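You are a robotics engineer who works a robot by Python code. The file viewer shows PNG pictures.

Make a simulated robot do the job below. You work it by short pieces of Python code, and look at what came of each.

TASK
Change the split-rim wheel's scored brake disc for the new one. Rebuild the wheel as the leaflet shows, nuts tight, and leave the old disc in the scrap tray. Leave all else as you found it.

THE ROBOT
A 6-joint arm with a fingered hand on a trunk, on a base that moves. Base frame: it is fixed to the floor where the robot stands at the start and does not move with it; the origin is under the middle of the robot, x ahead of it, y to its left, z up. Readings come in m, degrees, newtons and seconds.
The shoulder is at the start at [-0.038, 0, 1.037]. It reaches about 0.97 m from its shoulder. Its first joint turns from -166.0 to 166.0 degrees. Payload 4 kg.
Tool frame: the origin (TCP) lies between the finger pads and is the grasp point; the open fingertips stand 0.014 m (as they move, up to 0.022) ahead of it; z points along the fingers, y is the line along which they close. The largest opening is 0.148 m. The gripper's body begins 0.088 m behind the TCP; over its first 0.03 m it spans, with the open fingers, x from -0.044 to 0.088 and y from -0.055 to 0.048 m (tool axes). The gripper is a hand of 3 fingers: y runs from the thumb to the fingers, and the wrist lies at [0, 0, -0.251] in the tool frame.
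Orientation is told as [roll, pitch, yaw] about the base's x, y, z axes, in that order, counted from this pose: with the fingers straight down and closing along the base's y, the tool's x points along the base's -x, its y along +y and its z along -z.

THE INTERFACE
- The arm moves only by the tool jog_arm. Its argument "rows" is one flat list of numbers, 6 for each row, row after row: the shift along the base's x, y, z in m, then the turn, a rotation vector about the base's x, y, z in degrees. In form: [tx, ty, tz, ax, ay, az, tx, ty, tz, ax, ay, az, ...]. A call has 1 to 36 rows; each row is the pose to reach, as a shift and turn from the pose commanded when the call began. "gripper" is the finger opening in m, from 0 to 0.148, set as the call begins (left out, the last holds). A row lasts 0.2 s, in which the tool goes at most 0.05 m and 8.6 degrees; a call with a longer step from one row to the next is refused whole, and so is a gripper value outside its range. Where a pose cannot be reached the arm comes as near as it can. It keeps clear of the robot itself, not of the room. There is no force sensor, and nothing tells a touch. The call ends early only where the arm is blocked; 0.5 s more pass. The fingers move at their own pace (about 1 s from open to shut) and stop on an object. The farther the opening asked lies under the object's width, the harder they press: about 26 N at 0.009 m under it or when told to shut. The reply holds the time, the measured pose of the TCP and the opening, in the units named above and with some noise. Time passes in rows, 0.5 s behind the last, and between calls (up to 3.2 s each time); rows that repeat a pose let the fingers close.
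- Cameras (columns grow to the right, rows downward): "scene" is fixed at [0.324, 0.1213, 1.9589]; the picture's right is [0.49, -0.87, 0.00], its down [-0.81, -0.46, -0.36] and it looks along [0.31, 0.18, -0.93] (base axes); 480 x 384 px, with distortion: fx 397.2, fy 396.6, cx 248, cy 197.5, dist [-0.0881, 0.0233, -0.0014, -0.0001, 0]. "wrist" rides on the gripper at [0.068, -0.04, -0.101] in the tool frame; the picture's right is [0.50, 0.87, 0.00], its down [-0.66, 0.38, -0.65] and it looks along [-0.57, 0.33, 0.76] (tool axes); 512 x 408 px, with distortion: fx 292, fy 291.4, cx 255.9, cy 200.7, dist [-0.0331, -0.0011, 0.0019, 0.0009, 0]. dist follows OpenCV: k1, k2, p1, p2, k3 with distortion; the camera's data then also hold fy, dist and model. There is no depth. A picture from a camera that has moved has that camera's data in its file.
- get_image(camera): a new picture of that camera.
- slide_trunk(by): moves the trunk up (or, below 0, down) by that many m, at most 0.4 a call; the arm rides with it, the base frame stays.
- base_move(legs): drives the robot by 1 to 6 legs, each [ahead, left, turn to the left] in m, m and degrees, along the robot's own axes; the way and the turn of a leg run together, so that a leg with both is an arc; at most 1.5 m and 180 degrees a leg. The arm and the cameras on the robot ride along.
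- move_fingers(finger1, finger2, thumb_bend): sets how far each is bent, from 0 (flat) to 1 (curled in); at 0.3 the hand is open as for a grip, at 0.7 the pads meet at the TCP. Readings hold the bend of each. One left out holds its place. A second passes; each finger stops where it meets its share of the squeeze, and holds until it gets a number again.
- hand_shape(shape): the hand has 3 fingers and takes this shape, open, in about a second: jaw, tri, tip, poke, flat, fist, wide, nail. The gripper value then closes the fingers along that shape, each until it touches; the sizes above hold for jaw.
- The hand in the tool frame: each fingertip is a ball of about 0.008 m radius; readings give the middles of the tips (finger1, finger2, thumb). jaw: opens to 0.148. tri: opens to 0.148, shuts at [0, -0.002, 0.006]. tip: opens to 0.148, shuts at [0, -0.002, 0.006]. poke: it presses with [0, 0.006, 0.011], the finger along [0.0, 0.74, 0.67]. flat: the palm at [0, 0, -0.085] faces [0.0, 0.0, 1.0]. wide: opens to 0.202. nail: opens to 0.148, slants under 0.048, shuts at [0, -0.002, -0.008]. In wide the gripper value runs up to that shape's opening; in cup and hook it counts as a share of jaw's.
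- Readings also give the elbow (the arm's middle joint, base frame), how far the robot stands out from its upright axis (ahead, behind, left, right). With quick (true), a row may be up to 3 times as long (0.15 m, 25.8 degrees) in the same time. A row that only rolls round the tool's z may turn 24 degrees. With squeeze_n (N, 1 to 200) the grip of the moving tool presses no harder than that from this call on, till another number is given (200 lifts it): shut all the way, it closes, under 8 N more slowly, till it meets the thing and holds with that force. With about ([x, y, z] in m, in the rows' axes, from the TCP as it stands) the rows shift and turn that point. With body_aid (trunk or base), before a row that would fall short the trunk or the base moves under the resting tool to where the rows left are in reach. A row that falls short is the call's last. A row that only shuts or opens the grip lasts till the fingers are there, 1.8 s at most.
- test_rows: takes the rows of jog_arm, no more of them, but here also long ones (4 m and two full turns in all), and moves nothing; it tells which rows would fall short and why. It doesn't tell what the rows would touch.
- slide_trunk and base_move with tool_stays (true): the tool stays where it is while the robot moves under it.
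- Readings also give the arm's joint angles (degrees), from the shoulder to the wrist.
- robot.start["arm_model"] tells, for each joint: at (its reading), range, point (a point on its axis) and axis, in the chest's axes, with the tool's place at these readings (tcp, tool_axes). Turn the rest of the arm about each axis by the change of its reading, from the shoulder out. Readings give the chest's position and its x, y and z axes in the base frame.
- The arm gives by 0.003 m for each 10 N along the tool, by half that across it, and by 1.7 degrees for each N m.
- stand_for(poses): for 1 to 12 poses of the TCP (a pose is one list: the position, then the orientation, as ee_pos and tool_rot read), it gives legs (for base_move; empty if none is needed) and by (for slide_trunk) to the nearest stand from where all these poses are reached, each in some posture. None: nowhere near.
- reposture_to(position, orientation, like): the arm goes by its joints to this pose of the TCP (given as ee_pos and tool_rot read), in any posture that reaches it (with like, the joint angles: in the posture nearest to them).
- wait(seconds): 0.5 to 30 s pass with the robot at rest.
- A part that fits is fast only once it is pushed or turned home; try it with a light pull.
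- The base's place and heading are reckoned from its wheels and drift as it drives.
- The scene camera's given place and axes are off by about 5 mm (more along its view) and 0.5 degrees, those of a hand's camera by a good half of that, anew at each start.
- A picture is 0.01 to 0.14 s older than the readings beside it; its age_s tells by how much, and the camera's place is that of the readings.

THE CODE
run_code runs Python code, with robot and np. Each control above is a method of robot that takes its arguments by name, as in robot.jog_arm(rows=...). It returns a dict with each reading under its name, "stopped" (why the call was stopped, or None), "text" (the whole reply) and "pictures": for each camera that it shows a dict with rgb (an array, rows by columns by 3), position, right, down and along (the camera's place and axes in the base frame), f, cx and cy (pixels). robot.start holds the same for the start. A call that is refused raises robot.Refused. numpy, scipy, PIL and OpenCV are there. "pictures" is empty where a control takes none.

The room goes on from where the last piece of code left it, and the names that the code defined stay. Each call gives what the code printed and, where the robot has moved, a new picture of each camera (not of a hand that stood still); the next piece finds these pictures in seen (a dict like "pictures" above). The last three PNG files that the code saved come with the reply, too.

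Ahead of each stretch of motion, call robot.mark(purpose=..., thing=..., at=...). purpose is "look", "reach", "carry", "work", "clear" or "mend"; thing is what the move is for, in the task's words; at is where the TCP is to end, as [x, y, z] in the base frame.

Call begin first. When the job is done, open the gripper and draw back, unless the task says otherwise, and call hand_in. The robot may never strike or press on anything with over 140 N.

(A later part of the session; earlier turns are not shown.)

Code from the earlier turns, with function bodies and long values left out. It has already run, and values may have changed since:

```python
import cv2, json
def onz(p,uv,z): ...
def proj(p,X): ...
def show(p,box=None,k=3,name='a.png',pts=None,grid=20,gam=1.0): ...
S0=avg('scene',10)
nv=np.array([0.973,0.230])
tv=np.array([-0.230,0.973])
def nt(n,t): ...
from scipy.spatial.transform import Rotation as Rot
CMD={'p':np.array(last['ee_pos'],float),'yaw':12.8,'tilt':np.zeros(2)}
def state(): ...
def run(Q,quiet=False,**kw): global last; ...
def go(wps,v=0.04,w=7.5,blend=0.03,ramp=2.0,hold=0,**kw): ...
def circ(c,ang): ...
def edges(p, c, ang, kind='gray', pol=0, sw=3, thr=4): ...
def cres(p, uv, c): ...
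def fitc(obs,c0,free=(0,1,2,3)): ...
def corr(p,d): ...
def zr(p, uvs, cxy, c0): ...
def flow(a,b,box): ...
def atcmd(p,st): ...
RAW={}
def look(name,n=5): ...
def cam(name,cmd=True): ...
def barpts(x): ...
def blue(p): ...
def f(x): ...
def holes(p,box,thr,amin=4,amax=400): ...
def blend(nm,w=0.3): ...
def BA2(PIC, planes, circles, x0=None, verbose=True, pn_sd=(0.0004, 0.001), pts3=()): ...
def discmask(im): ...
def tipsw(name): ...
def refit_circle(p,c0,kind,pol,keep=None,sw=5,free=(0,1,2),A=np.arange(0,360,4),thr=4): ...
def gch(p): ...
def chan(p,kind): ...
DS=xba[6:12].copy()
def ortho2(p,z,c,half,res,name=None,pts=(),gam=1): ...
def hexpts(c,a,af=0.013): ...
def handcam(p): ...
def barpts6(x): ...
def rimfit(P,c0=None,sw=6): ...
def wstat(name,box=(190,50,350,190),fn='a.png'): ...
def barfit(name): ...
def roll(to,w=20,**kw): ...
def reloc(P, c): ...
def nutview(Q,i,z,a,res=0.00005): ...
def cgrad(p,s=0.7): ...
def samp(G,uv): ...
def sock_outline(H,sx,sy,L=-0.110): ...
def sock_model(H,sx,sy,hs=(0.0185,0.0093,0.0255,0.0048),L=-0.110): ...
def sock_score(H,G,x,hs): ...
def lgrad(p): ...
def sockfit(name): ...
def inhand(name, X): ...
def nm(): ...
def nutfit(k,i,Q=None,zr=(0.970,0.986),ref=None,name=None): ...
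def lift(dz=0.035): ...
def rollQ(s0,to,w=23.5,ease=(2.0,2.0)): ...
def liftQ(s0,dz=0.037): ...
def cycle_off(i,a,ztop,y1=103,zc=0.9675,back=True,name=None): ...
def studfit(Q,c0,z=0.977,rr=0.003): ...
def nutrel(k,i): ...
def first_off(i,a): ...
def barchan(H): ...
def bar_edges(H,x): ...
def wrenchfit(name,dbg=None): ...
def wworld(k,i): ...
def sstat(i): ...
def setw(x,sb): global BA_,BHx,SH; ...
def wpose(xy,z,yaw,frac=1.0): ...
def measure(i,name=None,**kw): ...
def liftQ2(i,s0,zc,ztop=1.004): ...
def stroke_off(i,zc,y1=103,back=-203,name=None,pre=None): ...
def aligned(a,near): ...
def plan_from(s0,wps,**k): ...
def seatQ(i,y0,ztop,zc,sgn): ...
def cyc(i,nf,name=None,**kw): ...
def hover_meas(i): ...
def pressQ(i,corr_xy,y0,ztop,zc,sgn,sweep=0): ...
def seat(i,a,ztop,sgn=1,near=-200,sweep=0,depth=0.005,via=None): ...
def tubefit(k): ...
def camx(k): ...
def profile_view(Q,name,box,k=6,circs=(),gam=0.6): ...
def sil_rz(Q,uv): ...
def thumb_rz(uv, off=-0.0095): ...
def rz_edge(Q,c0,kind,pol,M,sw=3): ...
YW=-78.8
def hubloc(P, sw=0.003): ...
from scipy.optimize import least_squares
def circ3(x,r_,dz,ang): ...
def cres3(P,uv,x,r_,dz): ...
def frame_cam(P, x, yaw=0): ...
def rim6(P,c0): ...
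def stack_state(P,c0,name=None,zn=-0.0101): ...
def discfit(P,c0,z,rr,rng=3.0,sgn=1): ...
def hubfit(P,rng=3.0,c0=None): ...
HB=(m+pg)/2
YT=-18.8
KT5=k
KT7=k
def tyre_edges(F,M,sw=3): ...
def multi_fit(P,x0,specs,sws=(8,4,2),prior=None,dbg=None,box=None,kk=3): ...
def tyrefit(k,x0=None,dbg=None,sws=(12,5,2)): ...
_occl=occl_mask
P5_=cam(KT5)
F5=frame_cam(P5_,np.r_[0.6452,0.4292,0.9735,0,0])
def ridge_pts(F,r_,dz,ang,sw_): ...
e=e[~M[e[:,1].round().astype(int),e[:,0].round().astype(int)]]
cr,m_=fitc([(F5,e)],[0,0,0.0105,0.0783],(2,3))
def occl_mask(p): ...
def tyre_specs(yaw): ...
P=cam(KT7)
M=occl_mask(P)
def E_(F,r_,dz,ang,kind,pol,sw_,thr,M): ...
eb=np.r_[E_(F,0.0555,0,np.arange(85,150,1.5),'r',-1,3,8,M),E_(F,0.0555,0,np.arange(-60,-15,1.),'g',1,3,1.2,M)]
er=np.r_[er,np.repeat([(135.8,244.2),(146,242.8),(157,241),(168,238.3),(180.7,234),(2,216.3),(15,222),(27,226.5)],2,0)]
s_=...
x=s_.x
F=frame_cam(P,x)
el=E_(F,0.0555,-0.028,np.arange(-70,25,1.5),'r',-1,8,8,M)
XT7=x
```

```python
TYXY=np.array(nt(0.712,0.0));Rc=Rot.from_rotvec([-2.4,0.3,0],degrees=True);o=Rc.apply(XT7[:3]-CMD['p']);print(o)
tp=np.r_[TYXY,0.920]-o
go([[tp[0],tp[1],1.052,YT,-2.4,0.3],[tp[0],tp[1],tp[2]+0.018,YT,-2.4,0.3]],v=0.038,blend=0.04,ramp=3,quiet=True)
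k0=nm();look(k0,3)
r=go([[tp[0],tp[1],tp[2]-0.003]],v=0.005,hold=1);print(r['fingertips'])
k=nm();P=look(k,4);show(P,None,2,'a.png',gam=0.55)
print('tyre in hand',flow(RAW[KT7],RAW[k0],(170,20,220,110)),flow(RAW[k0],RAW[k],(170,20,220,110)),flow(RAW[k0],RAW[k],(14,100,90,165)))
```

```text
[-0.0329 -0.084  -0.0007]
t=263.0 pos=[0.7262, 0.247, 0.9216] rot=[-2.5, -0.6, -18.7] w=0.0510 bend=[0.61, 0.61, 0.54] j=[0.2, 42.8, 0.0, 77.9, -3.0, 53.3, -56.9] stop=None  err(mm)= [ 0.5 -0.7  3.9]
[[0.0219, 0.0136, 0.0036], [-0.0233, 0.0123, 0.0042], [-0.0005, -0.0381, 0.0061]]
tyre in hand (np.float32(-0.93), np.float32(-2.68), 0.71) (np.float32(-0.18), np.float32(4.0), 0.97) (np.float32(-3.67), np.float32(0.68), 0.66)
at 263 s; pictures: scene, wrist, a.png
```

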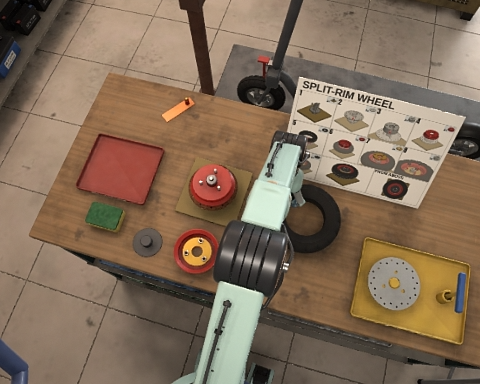

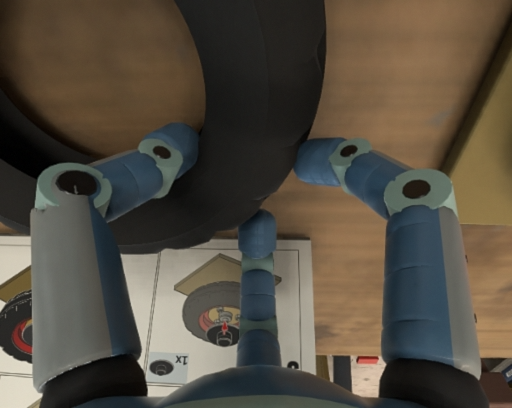

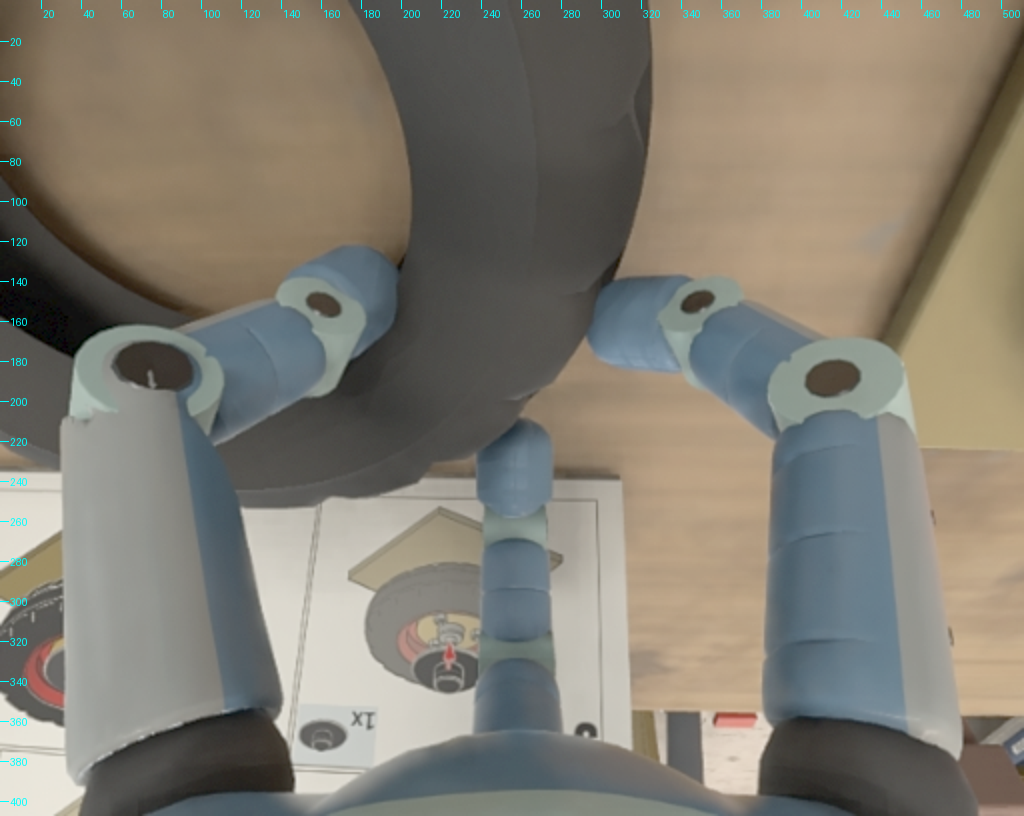

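```python
robot.mark(purpose='clear',thing='tyre',at=list(CMD['p']+[0,0,0.05]))
s1=state();s1[2]+=0.003;TY_T=s1.copy()
run([s1,s1],gripper=0.078,quiet=True)
k=nm();look(k,4);KTT=k
robot.mark(purpose='reach',thing='inner rim half',at=[*HB,0.957])
s2=s1.copy();s2[2]=0.965
go([s2],v=0.03,ramp=1.2,quiet=True)
r=go([[s1[0]-0.005,s1[1]+0.01,1.01,-25,-1,0],[*HB,1.025,YW,0,0],[*HB,1.005,YW,0,0]],v=0.04,w=8.4,blend=0.03,gripper=0.128,hold=1)
k=nm();P=look(k,5);KR2=k;m,pg=hubfit(P)
show(P,(100,10,420,260),4,'a.png',gam=0.7)
```

```text
t=267.5 pos=[0.6429, 0.4309, 1.005] rot=[-0.2, -0.4, -78.9] w=0.1276 bend=[0.35, 0.36, 0.35] j=[-18.7, 35.0, 0.0, 78.1, -2.8, 60.7, 21.7] stop=None  err(mm)= [-2.3  1.2  0. ]
hub: studs off [0.2 0.7] peg off [0.3 1.1] r [30.  29.8 30. ] ang [11.5 11.2 11.1]
at 268 s; pictures: scene, wrist, a.png
```

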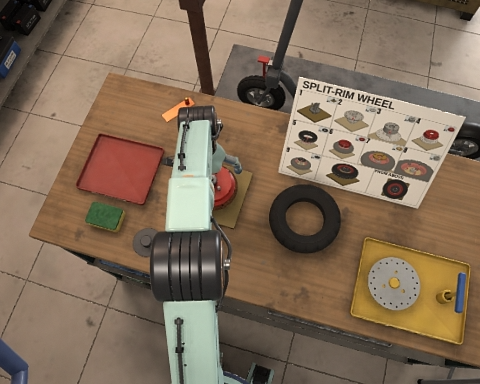

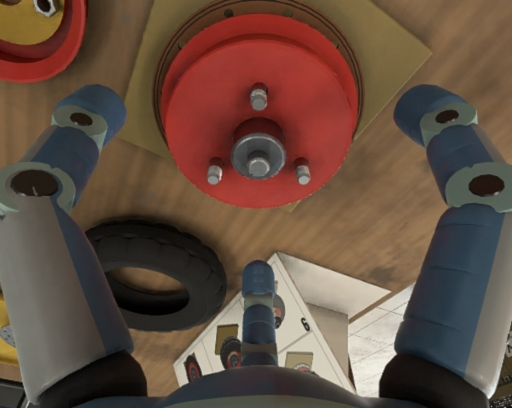

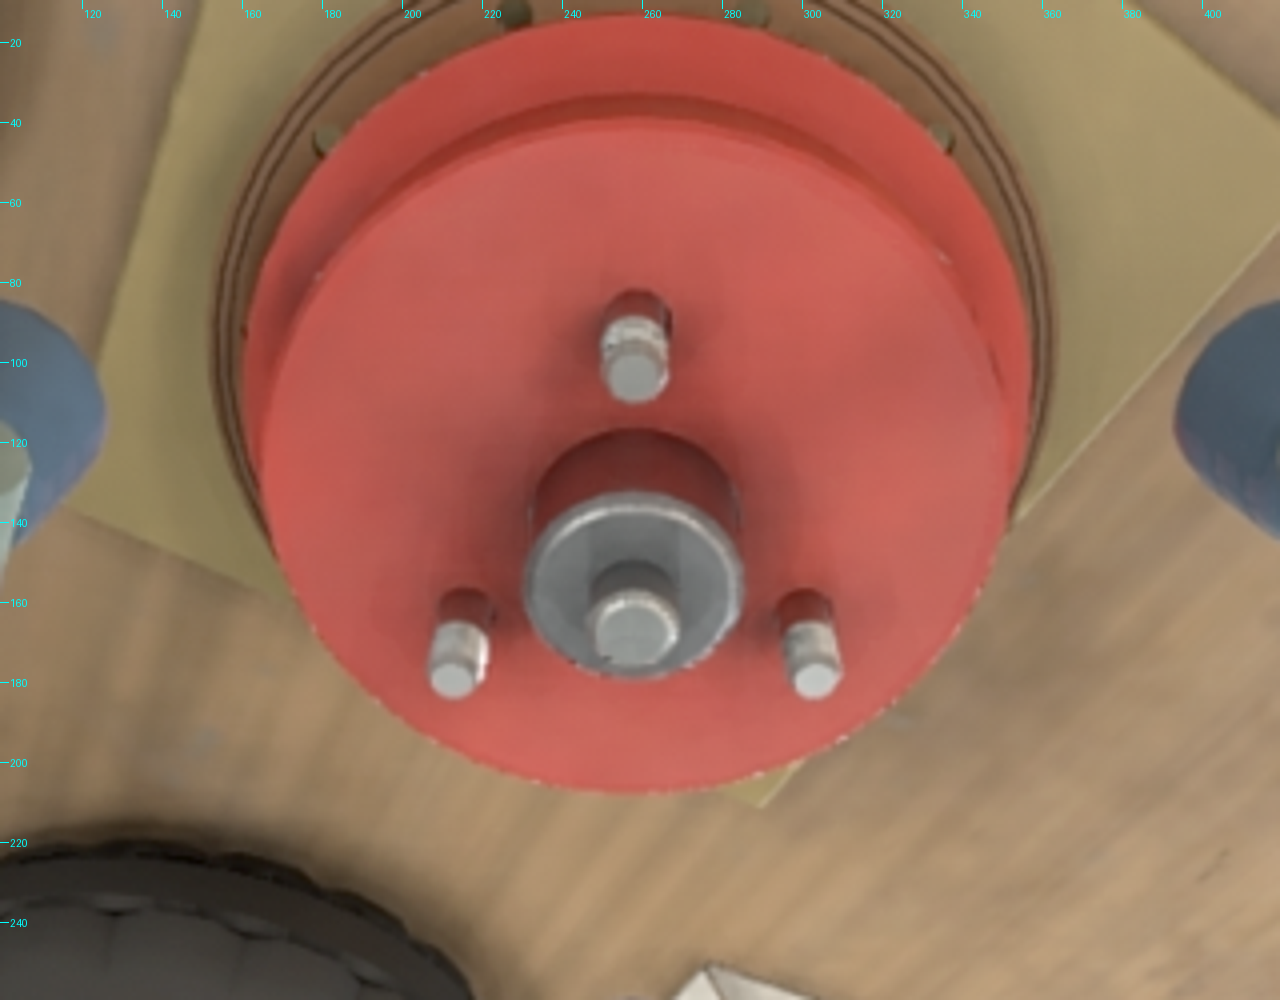

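```python
HB=(m+pg)/2;print(HB)
top=zr(P,[(260,39),(258,207.5),(165,125),(352,125),(200,193),(318,190)],HB,(0.961,0.054));print('top',top)
print('wall foot',fitc([(P,np.array([(259,32.5),(230,36),(290,36.5)]))],[*HB,0.947,top[0][3]],(2,)))
print('flange',zr(P,[(260,13),(161,95),(357.5,100),(200,30),(320,32)],HB,(0.938,0.0623)))
print('disc',zr(P,[(152,92),(363.5,92),(207,0.5),(314,0.5),(172,30),(345,31)],HB,(0.92,0.07)))
r=go([[*HB,0.9595]],v=0.016,hold=0)
s1=state();r=run([s1,s1,s1],gripper=0.094);print(r['fingertips'])
k=nm();P=look(k,4);KR3=k;hubfit(P);R2_W=state().copy()
```

```text
[0.6447 0.4293]
top (array([0.6447, 0.4293, 0.9588, 0.0539]), 0.7088129483864294)
wall foot (array([0.6447, 0.4293, 0.9417, 0.0539]), 0.5078163765300084)
flange (array([0.6447, 0.4293, 0.9384, 0.0621]), 0.2588271611247809)
disc (array([0.6447, 0.4293, 0.9186, 0.0714]), 0.37362583675232414)
t=268.7 pos=[0.6463, 0.4282, 0.9598] rot=[-0.2, -0.3, -78.8] w=0.1276 bend=[0.35, 0.36, 0.35] j=[-18.3, 38.3, 0.0, 80.2, -2.8, 55.3, 21.4] stop=None  err(mm)= [ 1.6 -1.1  0.3]
t=270.6 pos=[0.6471, 0.4285, 0.9607] rot=[-0.2, -0.2, -78.7] w=0.1007 bend=[0.43, 0.43, 0.43] j=[-18.3, 38.4, 0.0, 80.1, -2.8, 55.3, 21.4] stop=None  err(mm)= [ 2.4 -0.8  1.2]
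[[0.0508, 0.029, 0.0063], [-0.0503, 0.0281, 0.006], [0.0002, -0.0612, 0.0074]]
hub: studs off [-1.4  0.9] peg off [-0.7  1.4] r [30.1 30.  30. ] ang [11.3 11.4 11.1]
at 271 s; pictures: scene, wrist
```

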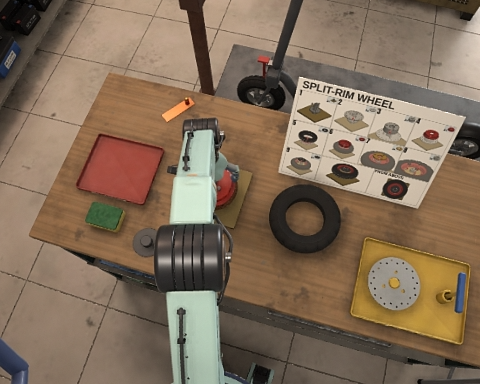

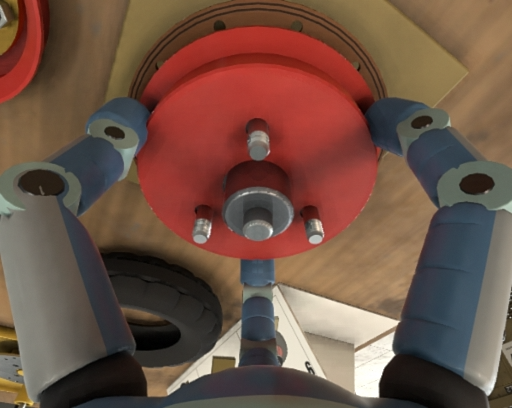

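```python
R2XY=np.array(nt(0.545,0.108));print(R2XY)
robot.mark(purpose='carry',thing='inner rim half',at=[*R2XY,0.901])
p=CMD['p']+[0.0012,-0.0003,0]
r=go([[p[0],p[1],0.962],[p[0],p[1],0.985],[p[0],p[1],1.02]],v=0.009,blend=0.002);print(r['fingertips'])
k=nm();P=look(k,4);KR4=k
print(flow(RAW[KR3],RAW[k],(200,18,320,75)))
show(P,(100,10,420,280),4,'a.png',gam=0.7)
```

```text
[0.5054 0.2304]
t=272.7 pos=[0.6463, 0.4303, 1.0191] rot=[-0.2, -0.2, -78.7] w=0.1009 bend=[0.43, 0.43, 0.43] j=[-18.6, 34.3, 0.0, 77.1, -2.6, 62.4, 21.3] stop=None  err(mm)= [ 0.4  1.3 -0.9]
[[0.0508, 0.029, 0.0063], [-0.0503, 0.0281, 0.006], [0.0002, -0.0612, 0.0074]]
(np.float32(-0.98), np.float32(-0.42), 0.78)
at 273 s; pictures: scene, wrist, a.png
```

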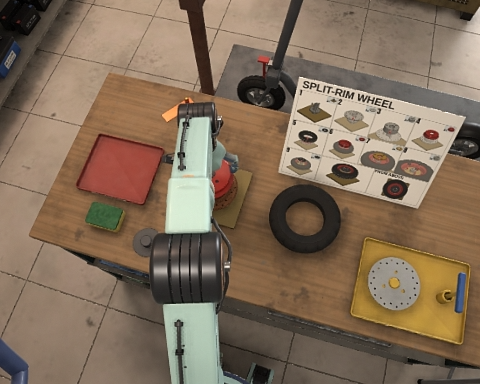

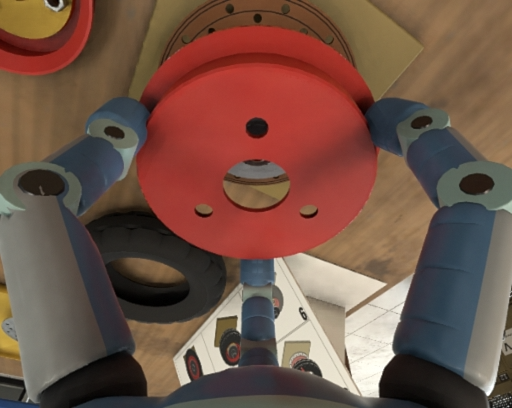

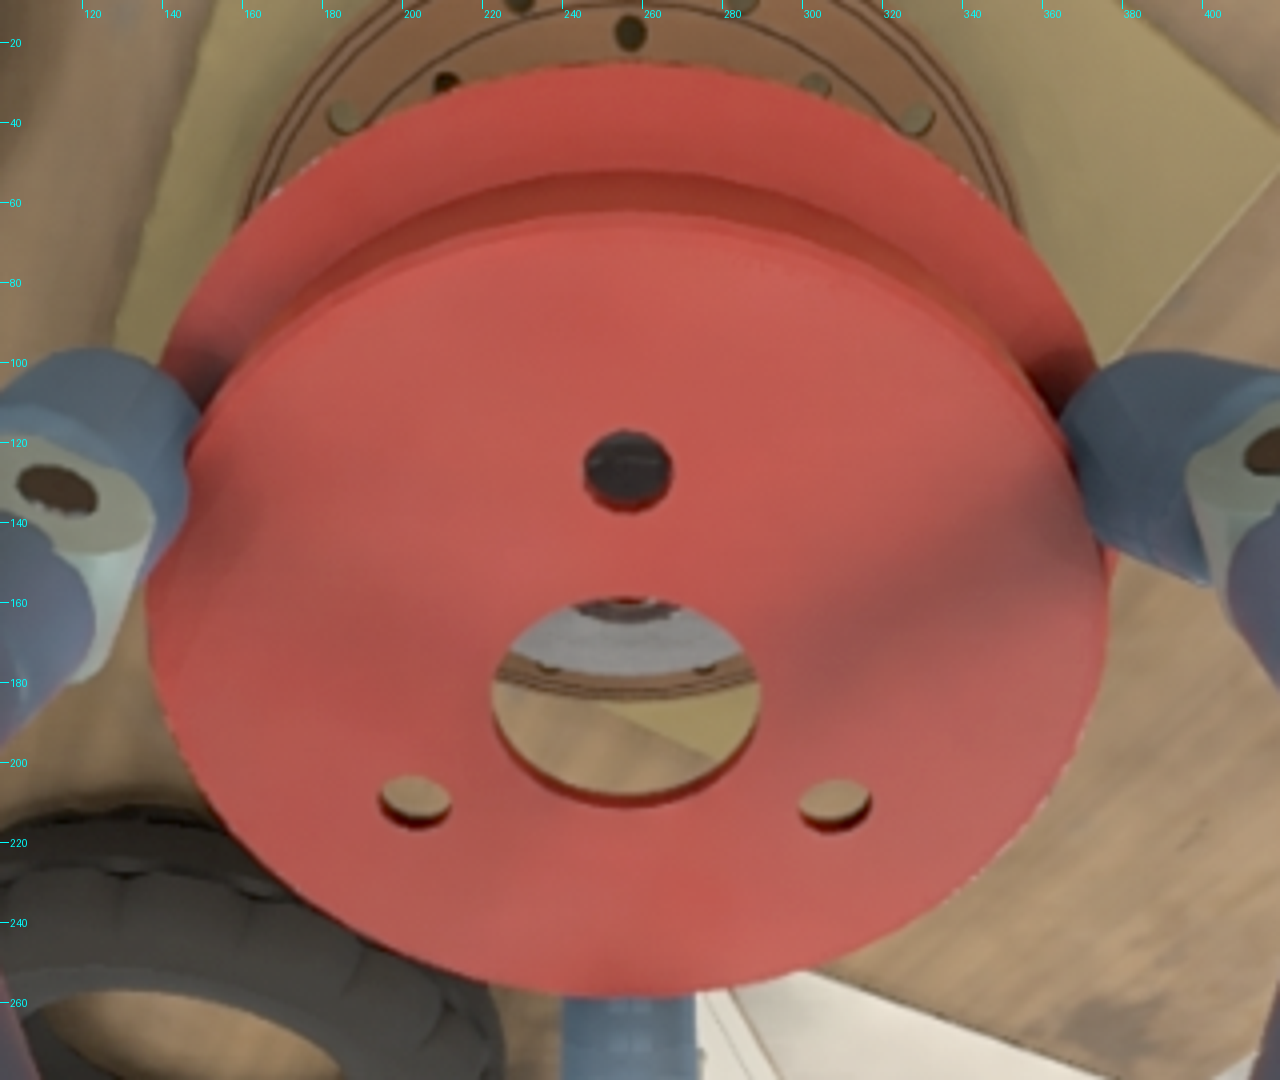

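```python
def part_circles(spec,yaw):
    L=[]
    for r_,dz,kind,pol,thr,sel in spec['c']: L.append((np.zeros(2),r_,dz,kind,pol,thr,sel,4))
    if 'h' in spec:
        r_,kind,pol,thr=spec['h']
        for j in range(3): a=np.radians(yaw+120*j);L.append((0.03*np.array([np.cos(a),np.sin(a)]),r_,0,kind,pol,thr,None,15))
    return L
def partfit(P,x0,spec,sws=(6,3,2),dbg=None,box=(100,10,420,280),lock=False):
    # x: centre of the top face, lean about x and y (rad), heading of a stud hole (deg)
    x=np.array(x0,float);M=occl_mask(P)
    for sw_ in sws:
        F=frame_cam(P,x);E=[];cd=np.degrees(np.arctan2(F['position'][1],F['position'][0]))
        for c_,r_,dz,kind,pol,thr,sel,stp in part_circles(spec,x[5]):
            ang=np.arange(0,360,stp) if sel is None else cd+np.arange(sel[0],sel[1],stp)
            e=edges(F,[*c_,dz,r_],ang,kind,pol,min(sw_,4) if stp==15 else sw_,thr)
            if len(e): e=e[~M[e[:,1].round().astype(int),e[:,0].round().astype(int)]]
            E.append(e)
        def f(x):
            F=frame_cam(P,x);out=[cres(F,e,np.r_[c_,dz,r_]) for e,(c_,r_,dz,*_) in zip(E,part_circles(spec,x[5])) if len(e)]
            return np.concatenate(out+[x[3:5]/(0.0002 if lock else 0.2),[(x[5]-x0[5])/100]])
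        s_=least_squares(f,x,x_scale=[.001]*3+[.02]*2+[1],loss='soft_l1',f_scale=.3);x=s_.x
    if dbg: show(P,box,4,dbg,gam=0.7,pts=np.vstack(E))
    return x,float(np.median(abs(s_.fun))),E
def pfmt(x): return '%s lean %s holes %.1f'%(np.round(x[:3],4),np.round(np.degrees(x[3:5]),1),x[5])
SP_R2=dict(c=[(0.054,0,'red',-1,8,(70,290)),(0.0149,0,'red',1,8,None),(0.0621,-0.0215,'red',-1,8,(-60,61))],h=(0.0047,'red',1,8))
x,m_,E=partfit(P,[*CMD['p'][:2],1.0205,0,0,11.3],SP_R2,dbg='a.png');print(pfmt(x),m_,x[:3]-CMD['p'])
F=frame_cam(P,x)
for e,(c_,r_,dz,*_) in zip(E,part_circles(SP_R2,x[5])): print(fitc([(F,e)],[*c_,dz,r_],(0,1,3)))
go([[R2XY[0]+0.003,R2XY[1]+0.003,1.015],[*R2XY,0.918]],v=0.04,blend=0.04,ramp=2.5,quiet=True)
r=go([[*R2XY,0.899]],v=0.005,hold=1)
```

```text
[0.6435 0.4292 1.0193] lean [-0.1 -0. ] holes 10.8 0.5552622741436297 [-0.0024  0.0002 -0.0007]
(array([-0.0002,  0.0002,  0.    ,  0.054 ]), 0.12583902390108578)
(array([ 0.0001, -0.0003,  0.    ,  0.0155]), 0.13011635121703313)
(array([-0.0002,  0.0002, -0.0215,  0.0619]), 0.10339432884124422)
(array([0.0297, 0.0055, 0.    , 0.0044]), 0.10194705213248306)
(array([-0.0196,  0.0224,  0.    ,  0.0044]), 0.08603031622933591)
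(array([-0.0099, -0.0286,  0.    ,  0.0044]), 0.08647004258267546)
t=276.5 pos=[0.5051, 0.2297, 0.9047] rot=[-0.1, -0.2, -78.7] w=0.1005 bend=[0.43, 0.44, 0.43] j=[-3.0, 21.0, 0.0, 127.7, -1.3, 24.7, 5.8] stop=None  err(mm)= [-0.3 -0.7  5.7]
at 277 s; pictures: scene, wrist, a.png
```

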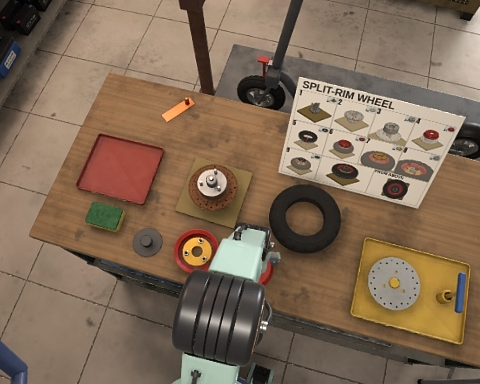

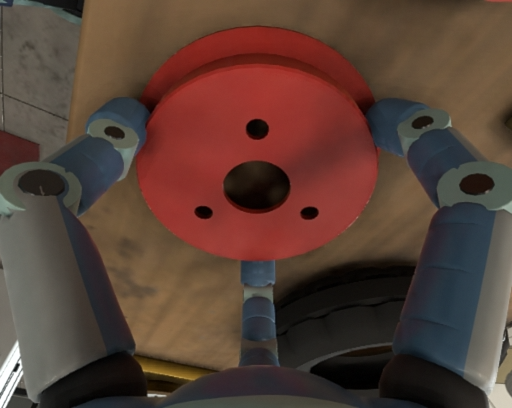

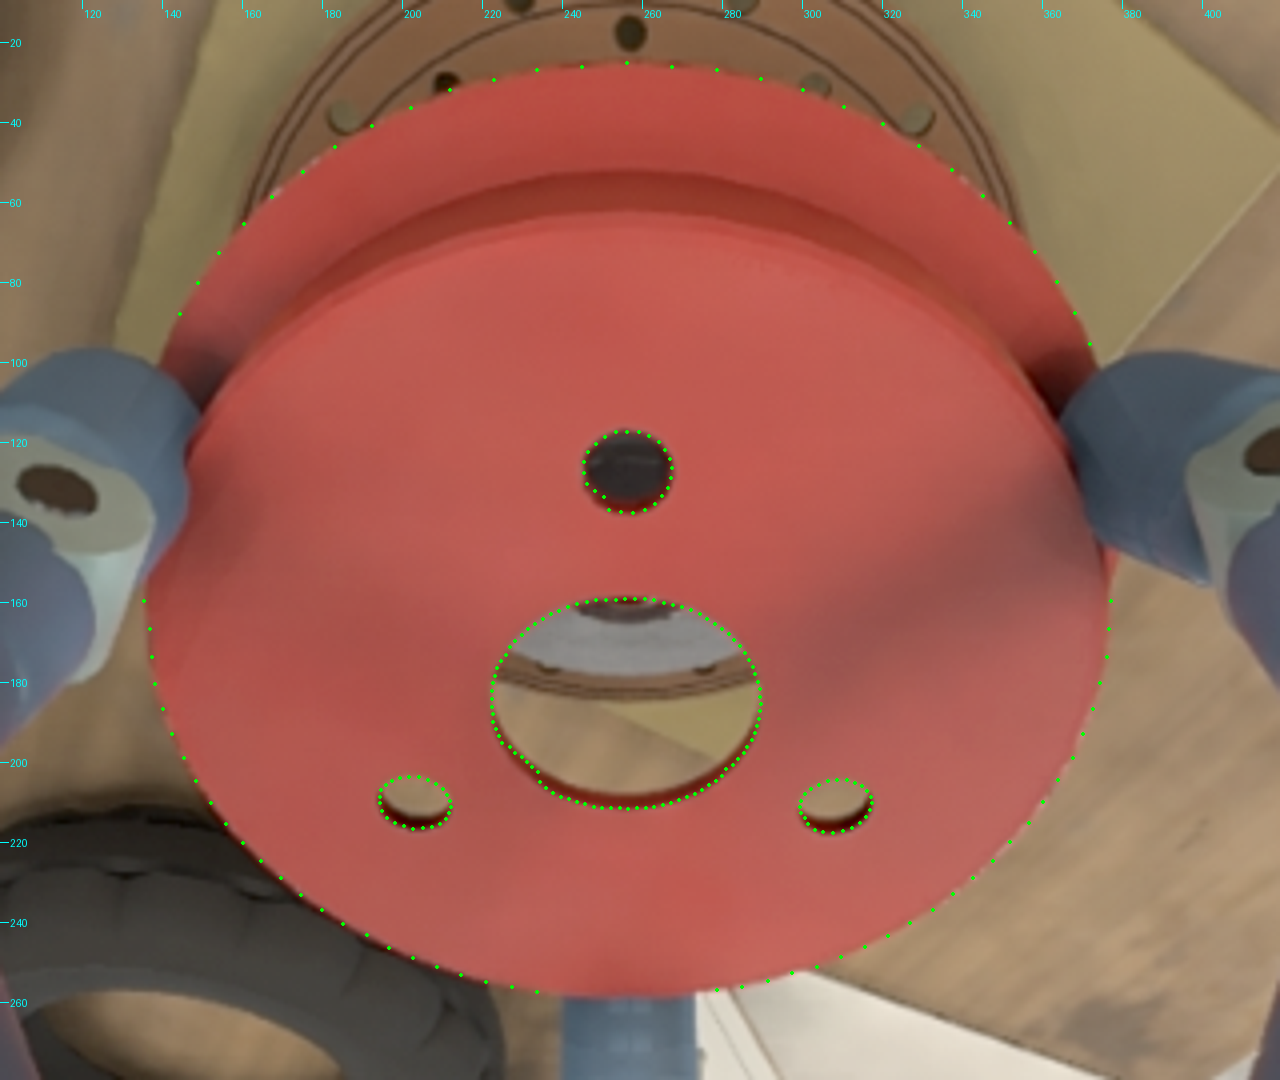

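```python
SP_R2=dict(c=[(0.054,0,'red',-1,8,(70,290)),(0.0155,0,'red',1,8,None),(0.0619,-0.0215,'red',-1,8,(-60,61))],h=(0.0044,'red',1,8))
robot.mark(purpose='clear',thing='inner rim half',at=[*R2XY,1.0])
s1=state();s1[2]=0.9035
run([s1,s1],gripper=0.126,quiet=True)
k=nm();P=look(k,4);x,m_,E=partfit(P,[*R2XY,0.904,0,0,11],SP_R2);print(pfmt(x),m_);R2_T=x.copy()
robot.mark(purpose='reach',thing='spacer',at=[*HB,0.95])
r=go([[R2XY[0],R2XY[1],0.985],[HB[0]-0.02,HB[1]-0.03,1.025],[*HB,1.005]],v=0.045,blend=0.04,hold=1)
k=nm();P=look(k,5);KS0=k;m,pg=hubfit(P)
show(P,(120,0,400,240),4,'a.png',gam=0.8)
```

```text
[0.503  0.2305 0.9054] lean [0.6 0.2] holes 10.9 0.2576267472771067
t=279.6 pos=[0.6447, 0.4301, 1.0063] rot=[-0.2, -0.5, -78.9] w=0.1254 bend=[0.36, 0.36, 0.36] j=[-18.7, 35.0, 0.0, 78.2, -2.8, 60.8, 21.5] stop=None  err(mm)= [0.  0.8 1.3]
hub: studs off [1.9 1.2] peg off [2.2 1.5] r [30.  29.9 30. ] ang [11.3 11.2 11. ]
at 280 s; pictures: scene, wrist, a.png
```

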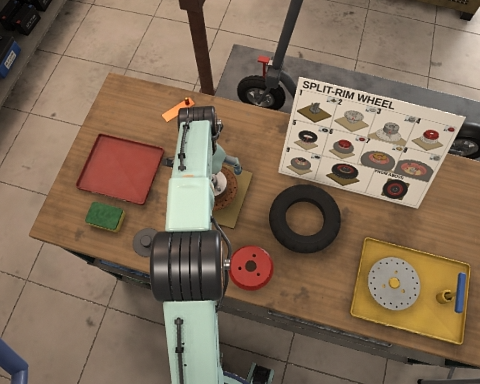

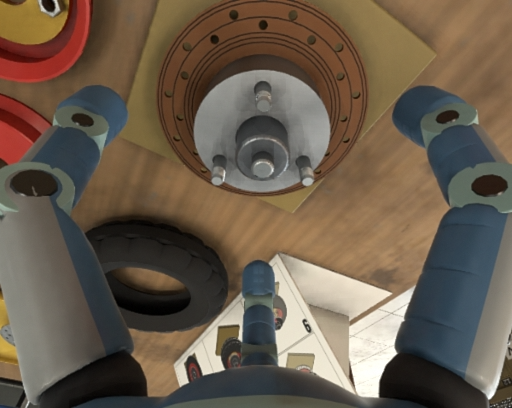

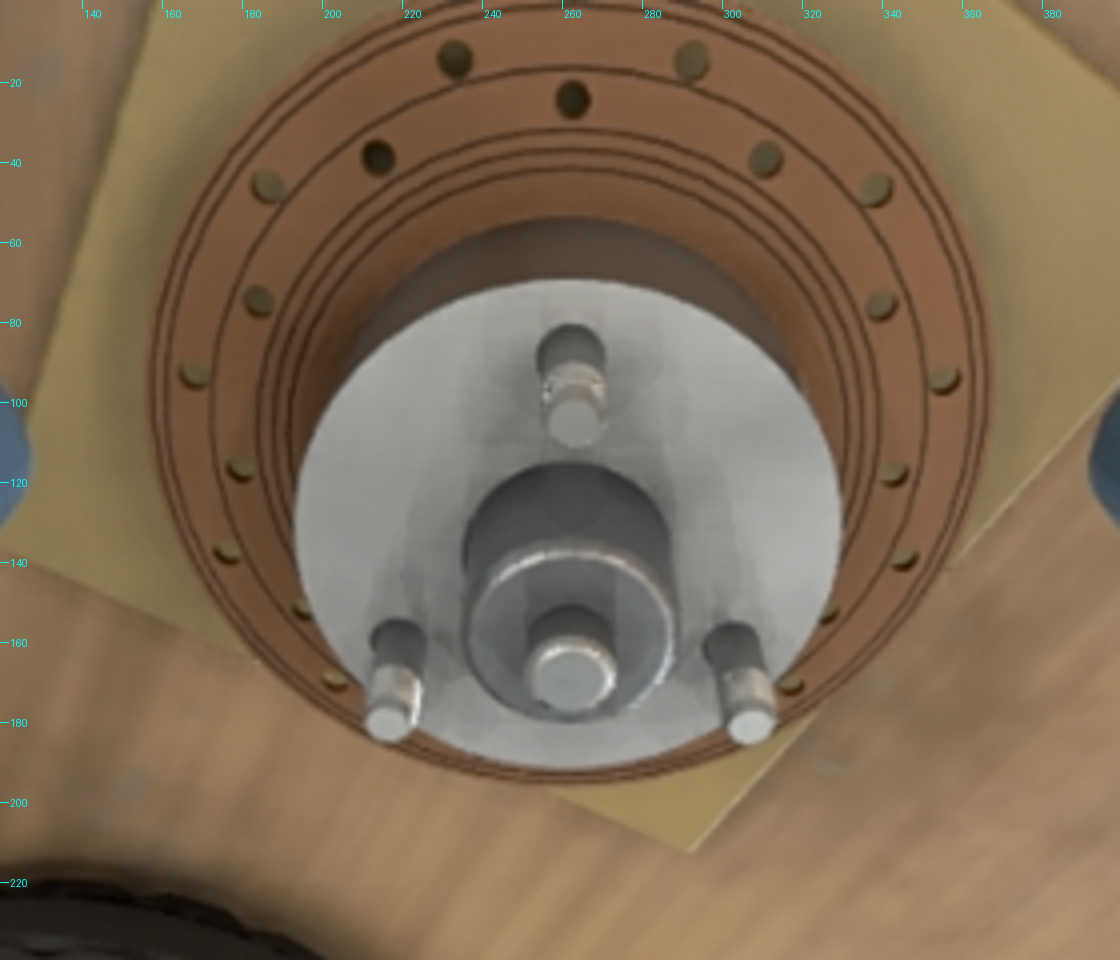

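```python
HBn=(m+pg)/2
e=edges(P,[*HBn,0.956,0.04],np.arange(0,360,3),'b',-1,5,8);c,m_=fitc([(P,e)],[*HBn,0.956,0.04],(2,3));print('spacer top',c,m_)
print('foot',fitc([(P,np.array([(262,53.5),(235,59),(290,59.5)]))],[*HBn,0.92,c[3]],(2,)))
e=edges(P,[*HBn,0.919,0.0712],np.arange(0,360,3),'red',-1,5,3);print('disc',fitc([(P,e)],[*HBn,0.919,0.0712],(2,3)))
tg=HB+[0.0012,0.0002]
r=go([[*tg,0.9515]],v=0.016,gripper=0.102)
k=nm();P=look(k,3);hubfit(P)
s1=state();r=run([s1,s1,s1],gripper=0.066);print(r['fingertips'])
k=nm();P=look(k,4);KS1=k;m,pg=hubfit(P);SP_W=state().copy()
```

```text
spacer top [0.6465 0.4298 0.9558 0.0402] 0.4499910439397729
foot (array([0.6465, 0.4298, 0.9247, 0.0402]), 0.20905708885584368)
disc (array([0.6465, 0.4298, 0.917 , 0.0707]), 1.0430991614047134)
t=281.0 pos=[0.6459, 0.431, 0.9505] rot=[-0.1, -0.3, -78.9] w=0.0995 bend=[0.43, 0.43, 0.44] j=[-18.4, 39.1, 0.0, 80.3, -2.9, 54.4, 21.6] stop=None  err(mm)= [ 0.   1.5 -1. ]
hub: studs off [ 1.9 -1.2] peg off [ 2.7 -0.5] r [30.7 30.5 30.5] ang [11.3 11.5 11. ]
t=282.6 pos=[0.6449, 0.4293, 0.9495] rot=[0.0, -0.2, -78.8] w=0.0740 bend=[0.5, 0.5, 0.49] j=[-18.4, 39.2, 0.0, 80.4, -2.9, 54.2, 21.5] stop=None  err(mm)= [-1.  -0.2 -2. ]
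[[0.0393, 0.0222, 0.005], [-0.0392, 0.0229, 0.0056], [-0.0001, -0.0449, 0.0049]]
hub: studs off [ 2.3 -1.5] peg off [ 3.  -0.5] r [31.  30.7 30.8] ang [11.3 11.4 11. ]
at 283 s; pictures: scene, wrist
```

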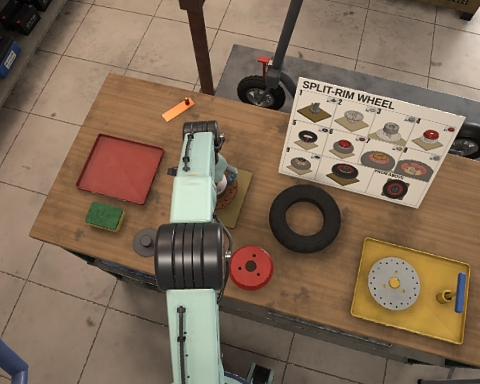

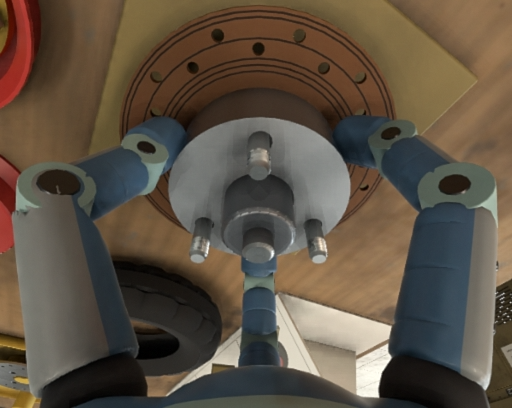

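```python
SPXY=np.array(nt(0.535,-0.05));print(SPXY)
robot.mark(purpose='carry',thing='spacer',at=[*SPXY,0.91])
p=CMD['p']+[0.0002,0,0]
r=go([[p[0],p[1],1.026]],v=0.009);print(r['fingertips'])
k=nm();P=look(k,4);KS2=k
SP_SP=dict(c=[(0.0402,0,'b',-1,6,None),(0.0155,0,'b',1,6,None)],h=(0.0044,'b',1,6))
x,m_,E=partfit(P,[*CMD['p'][:2],1.031,0,0,11.3],SP_SP,dbg='a.png',sws=(9,4,2));print(pfmt(x),m_,x[:3]-CMD['p'])
F=frame_cam(P,x)
for e,(c_,r_,dz,*_) in zip(E,part_circles(SP_SP,x[5])): print(fitc([(F,e)],[*c_,dz,r_],(0,1,3)))
```

```text
[0.5321 0.0744]
t=284.9 pos=[0.6476, 0.4302, 1.0264] rot=[0.0, -0.2, -78.8] w=0.0740 bend=[0.5, 0.5, 0.49] j=[-18.6, 34.1, 0.0, 76.3, -2.6, 63.4, 21.3] stop=None  err(mm)= [1.5 0.7 0.4]
[[0.0393, 0.0222, 0.005], [-0.0386, 0.0219, 0.0063], [-0.0001, -0.0449, 0.0049]]
[0.6459 0.4287 1.0325] lean [ 0.1 -0.1] holes 10.2 0.10591005990600236 [-0.0002 -0.0008  0.0065]
(array([ 0.    , -0.    ,  0.    ,  0.0401]), 0.0840318640750898)
(array([-0.    ,  0.    ,  0.    ,  0.0156]), 0.06638046256524574)
(array([0.0297, 0.0054, 0.    , 0.0045]), 0.052714589332356857)
(array([-0.0194,  0.023 ,  0.    ,  0.0046]), 0.05787363462160629)
(array([-0.0102, -0.0283,  0.    ,  0.0045]), 0.06230416518516495)
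at 285 s; pictures: scene, wrist, a.png
```

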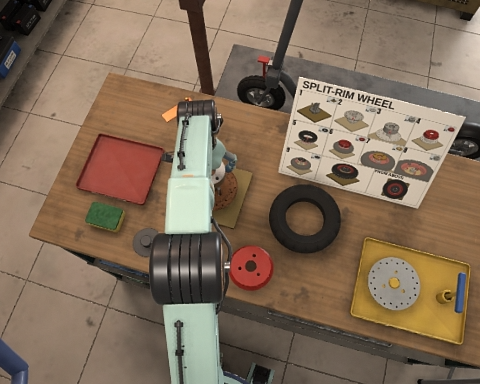

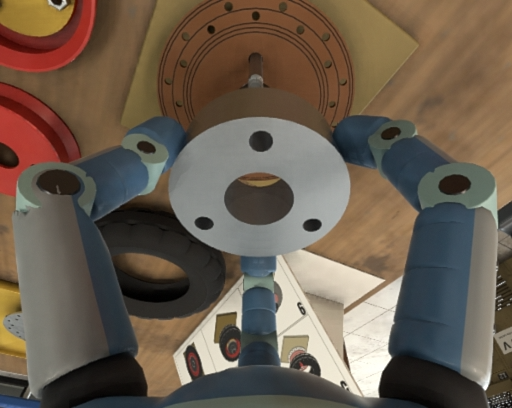

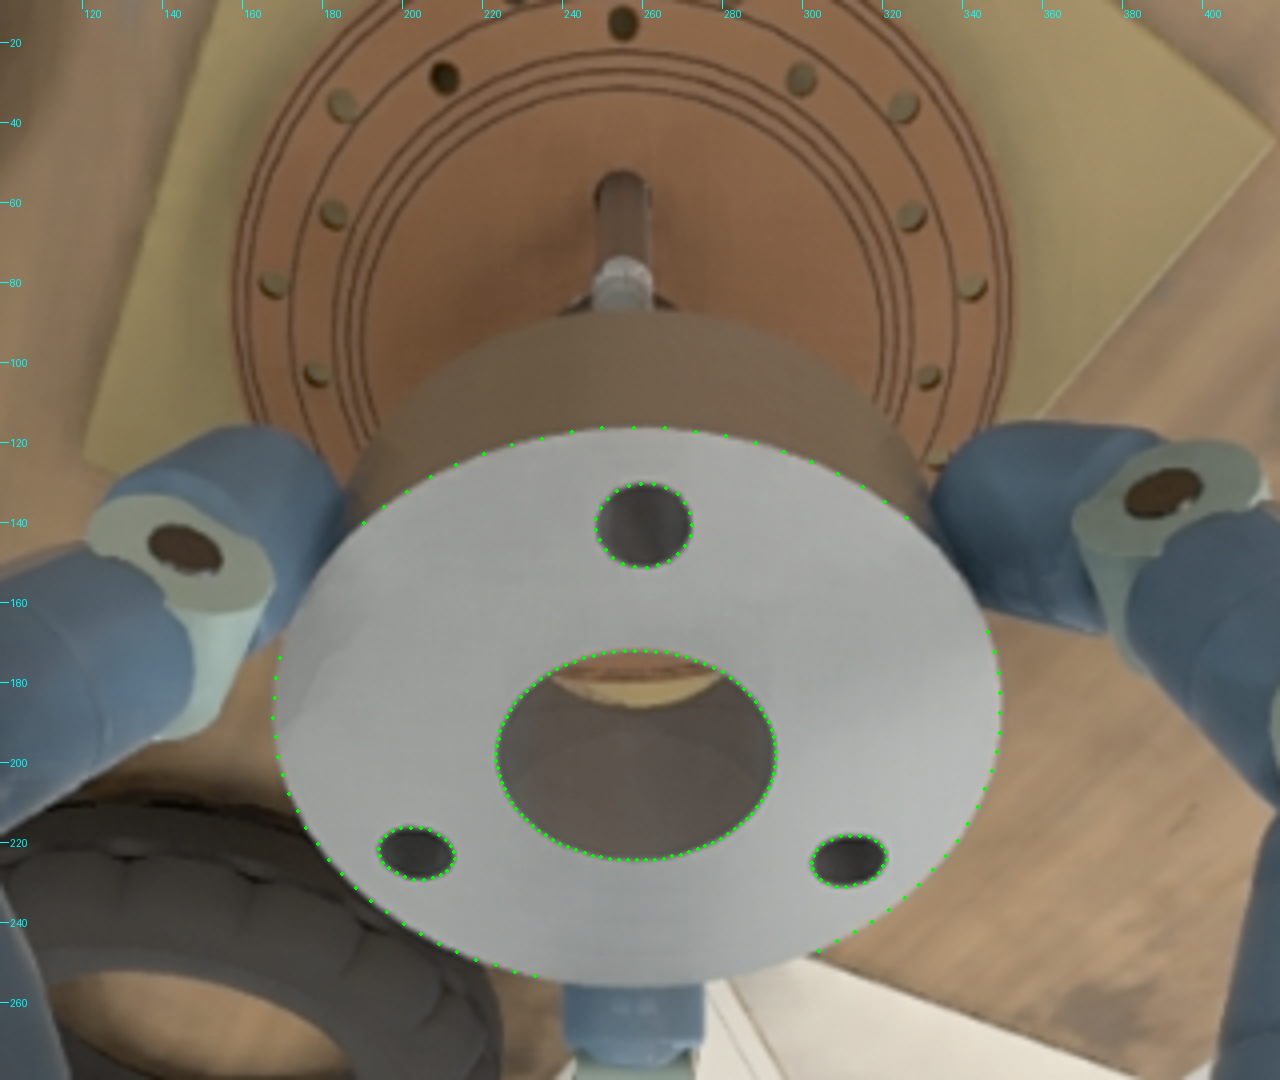

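```python
e=edges(F,[0,0,-0.034,0.0401],131+np.arange(-50,51,4),'red',1,5,2);hs=fitc([(F,e)],[0,0,-0.034,0.0401],(2,));print(hs)
SP_SP=dict(c=[(0.0401,0,'b',-1,6,None),(0.0156,0,'b',1,6,None)],h=(0.0045,'b',1,6));SPH_=-hs[0][2]
zt=0.880+SPH_-0.0065;print(zt)
go([[SPXY[0]+0.003,SPXY[1]+0.01,1.02],[*SPXY,zt+0.018]],v=0.045,blend=0.05,ramp=2.5,quiet=True)
r=go([[*SPXY,zt-0.0015]],v=0.005,hold=1)
```

```text
(array([ 0.    ,  0.    , -0.0304,  0.0401]), 0.19763328881411282)
0.9038786527448321
t=289.1 pos=[0.5325, 0.0733, 0.9033] rot=[0.0, -0.2, -78.8] w=0.0739 bend=[0.5, 0.5, 0.49] j=[20.1, 22.7, 0.0, 124.7, 4.7, 26.3, -22.6] stop=None  err(mm)= [ 0.4 -1.1  0.9]
at 289 s; pictures: scene, wrist
```

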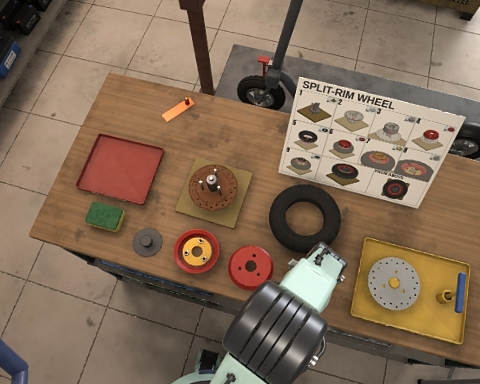

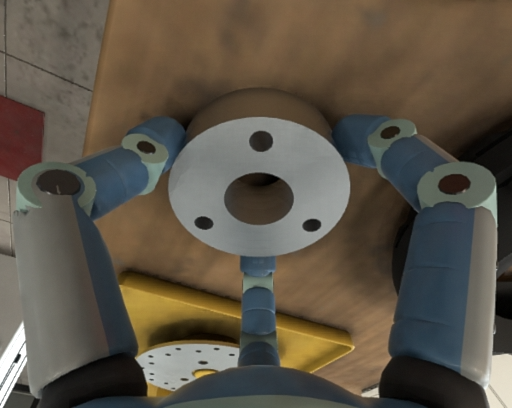

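```python
robot.mark(purpose='clear',thing='spacer',at=[*SPXY,0.99])
s1=state()
run([s1,s1],gripper=0.102,quiet=True)
k=nm();P=look(k,4);x,m_,E=partfit(P,[*SPXY,0.909,0,0,10.2],SP_SP);print(pfmt(x),m_);SP_T=x.copy()
robot.mark(purpose='reach',thing='old brake disc',at=[*HB,0.93])
go([[SPXY[0],SPXY[1],0.95]],v=0.03,ramp=1.2,quiet=True)
r=go([[SPXY[0]+0.01,SPXY[1]+0.03,0.99],[HB[0]-0.01,HB[1]-0.03,1.02],[*HB,0.965]],v=0.045,blend=0.04,hold=1,gripper=0.148)
k=nm();P=look(k,5);KD0=k;m,pg=hubfit(P)
Sc=corr(S0,DS);C=onz(Sc,[(99.3,133.3),(164.3,148.3),(143.3,204.2),(75.8,186.7)],0.90);print(C,C[:,:2]@nv,C[:,:2]@tv)
C2=onz(cam('W9'),[(408,165),(488,280)],0.90);print(C2,C2[:,:2]@nv,C2[:,:2]@tv)
show(P,(90,0,430,260),4,'a.png',gam=0.8)
```

```text
[0.5318 0.0736 0.9101] lean [ 0.3 -0.1] holes 10.0 0.10260562912549757
t=294.1 pos=[0.6461, 0.4282, 0.9661] rot=[-0.1, -0.3, -78.9] w=0.1470 bend=[0.3, 0.3, 0.3] j=[-18.4, 38.0, 0.0, 79.8, -2.9, 56.1, 21.5] stop=None  err(mm)= [ 1.4 -1.1  1.1]
hub: studs off [-0.6  1.2] peg off [-0.2  1.8] r [30.2 29.9 29.9] ang [11.  11.4 10.7]
[[0.635  0.8361 0.9   ]
 [0.6886 0.628  0.9   ]
 [0.5091 0.5817 0.9   ]
 [0.4564 0.7893 0.9   ]] [0.8102 0.8144 0.6292 0.6257] [0.6675 0.4527 0.4489 0.663 ]
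[[0.4955 0.5901 0.9   ]
 [0.6749 0.633  0.9   ]] [0.6178 0.8023] [0.4602 0.4606]
at 294 s; pictures: scene, wrist, a.png
```

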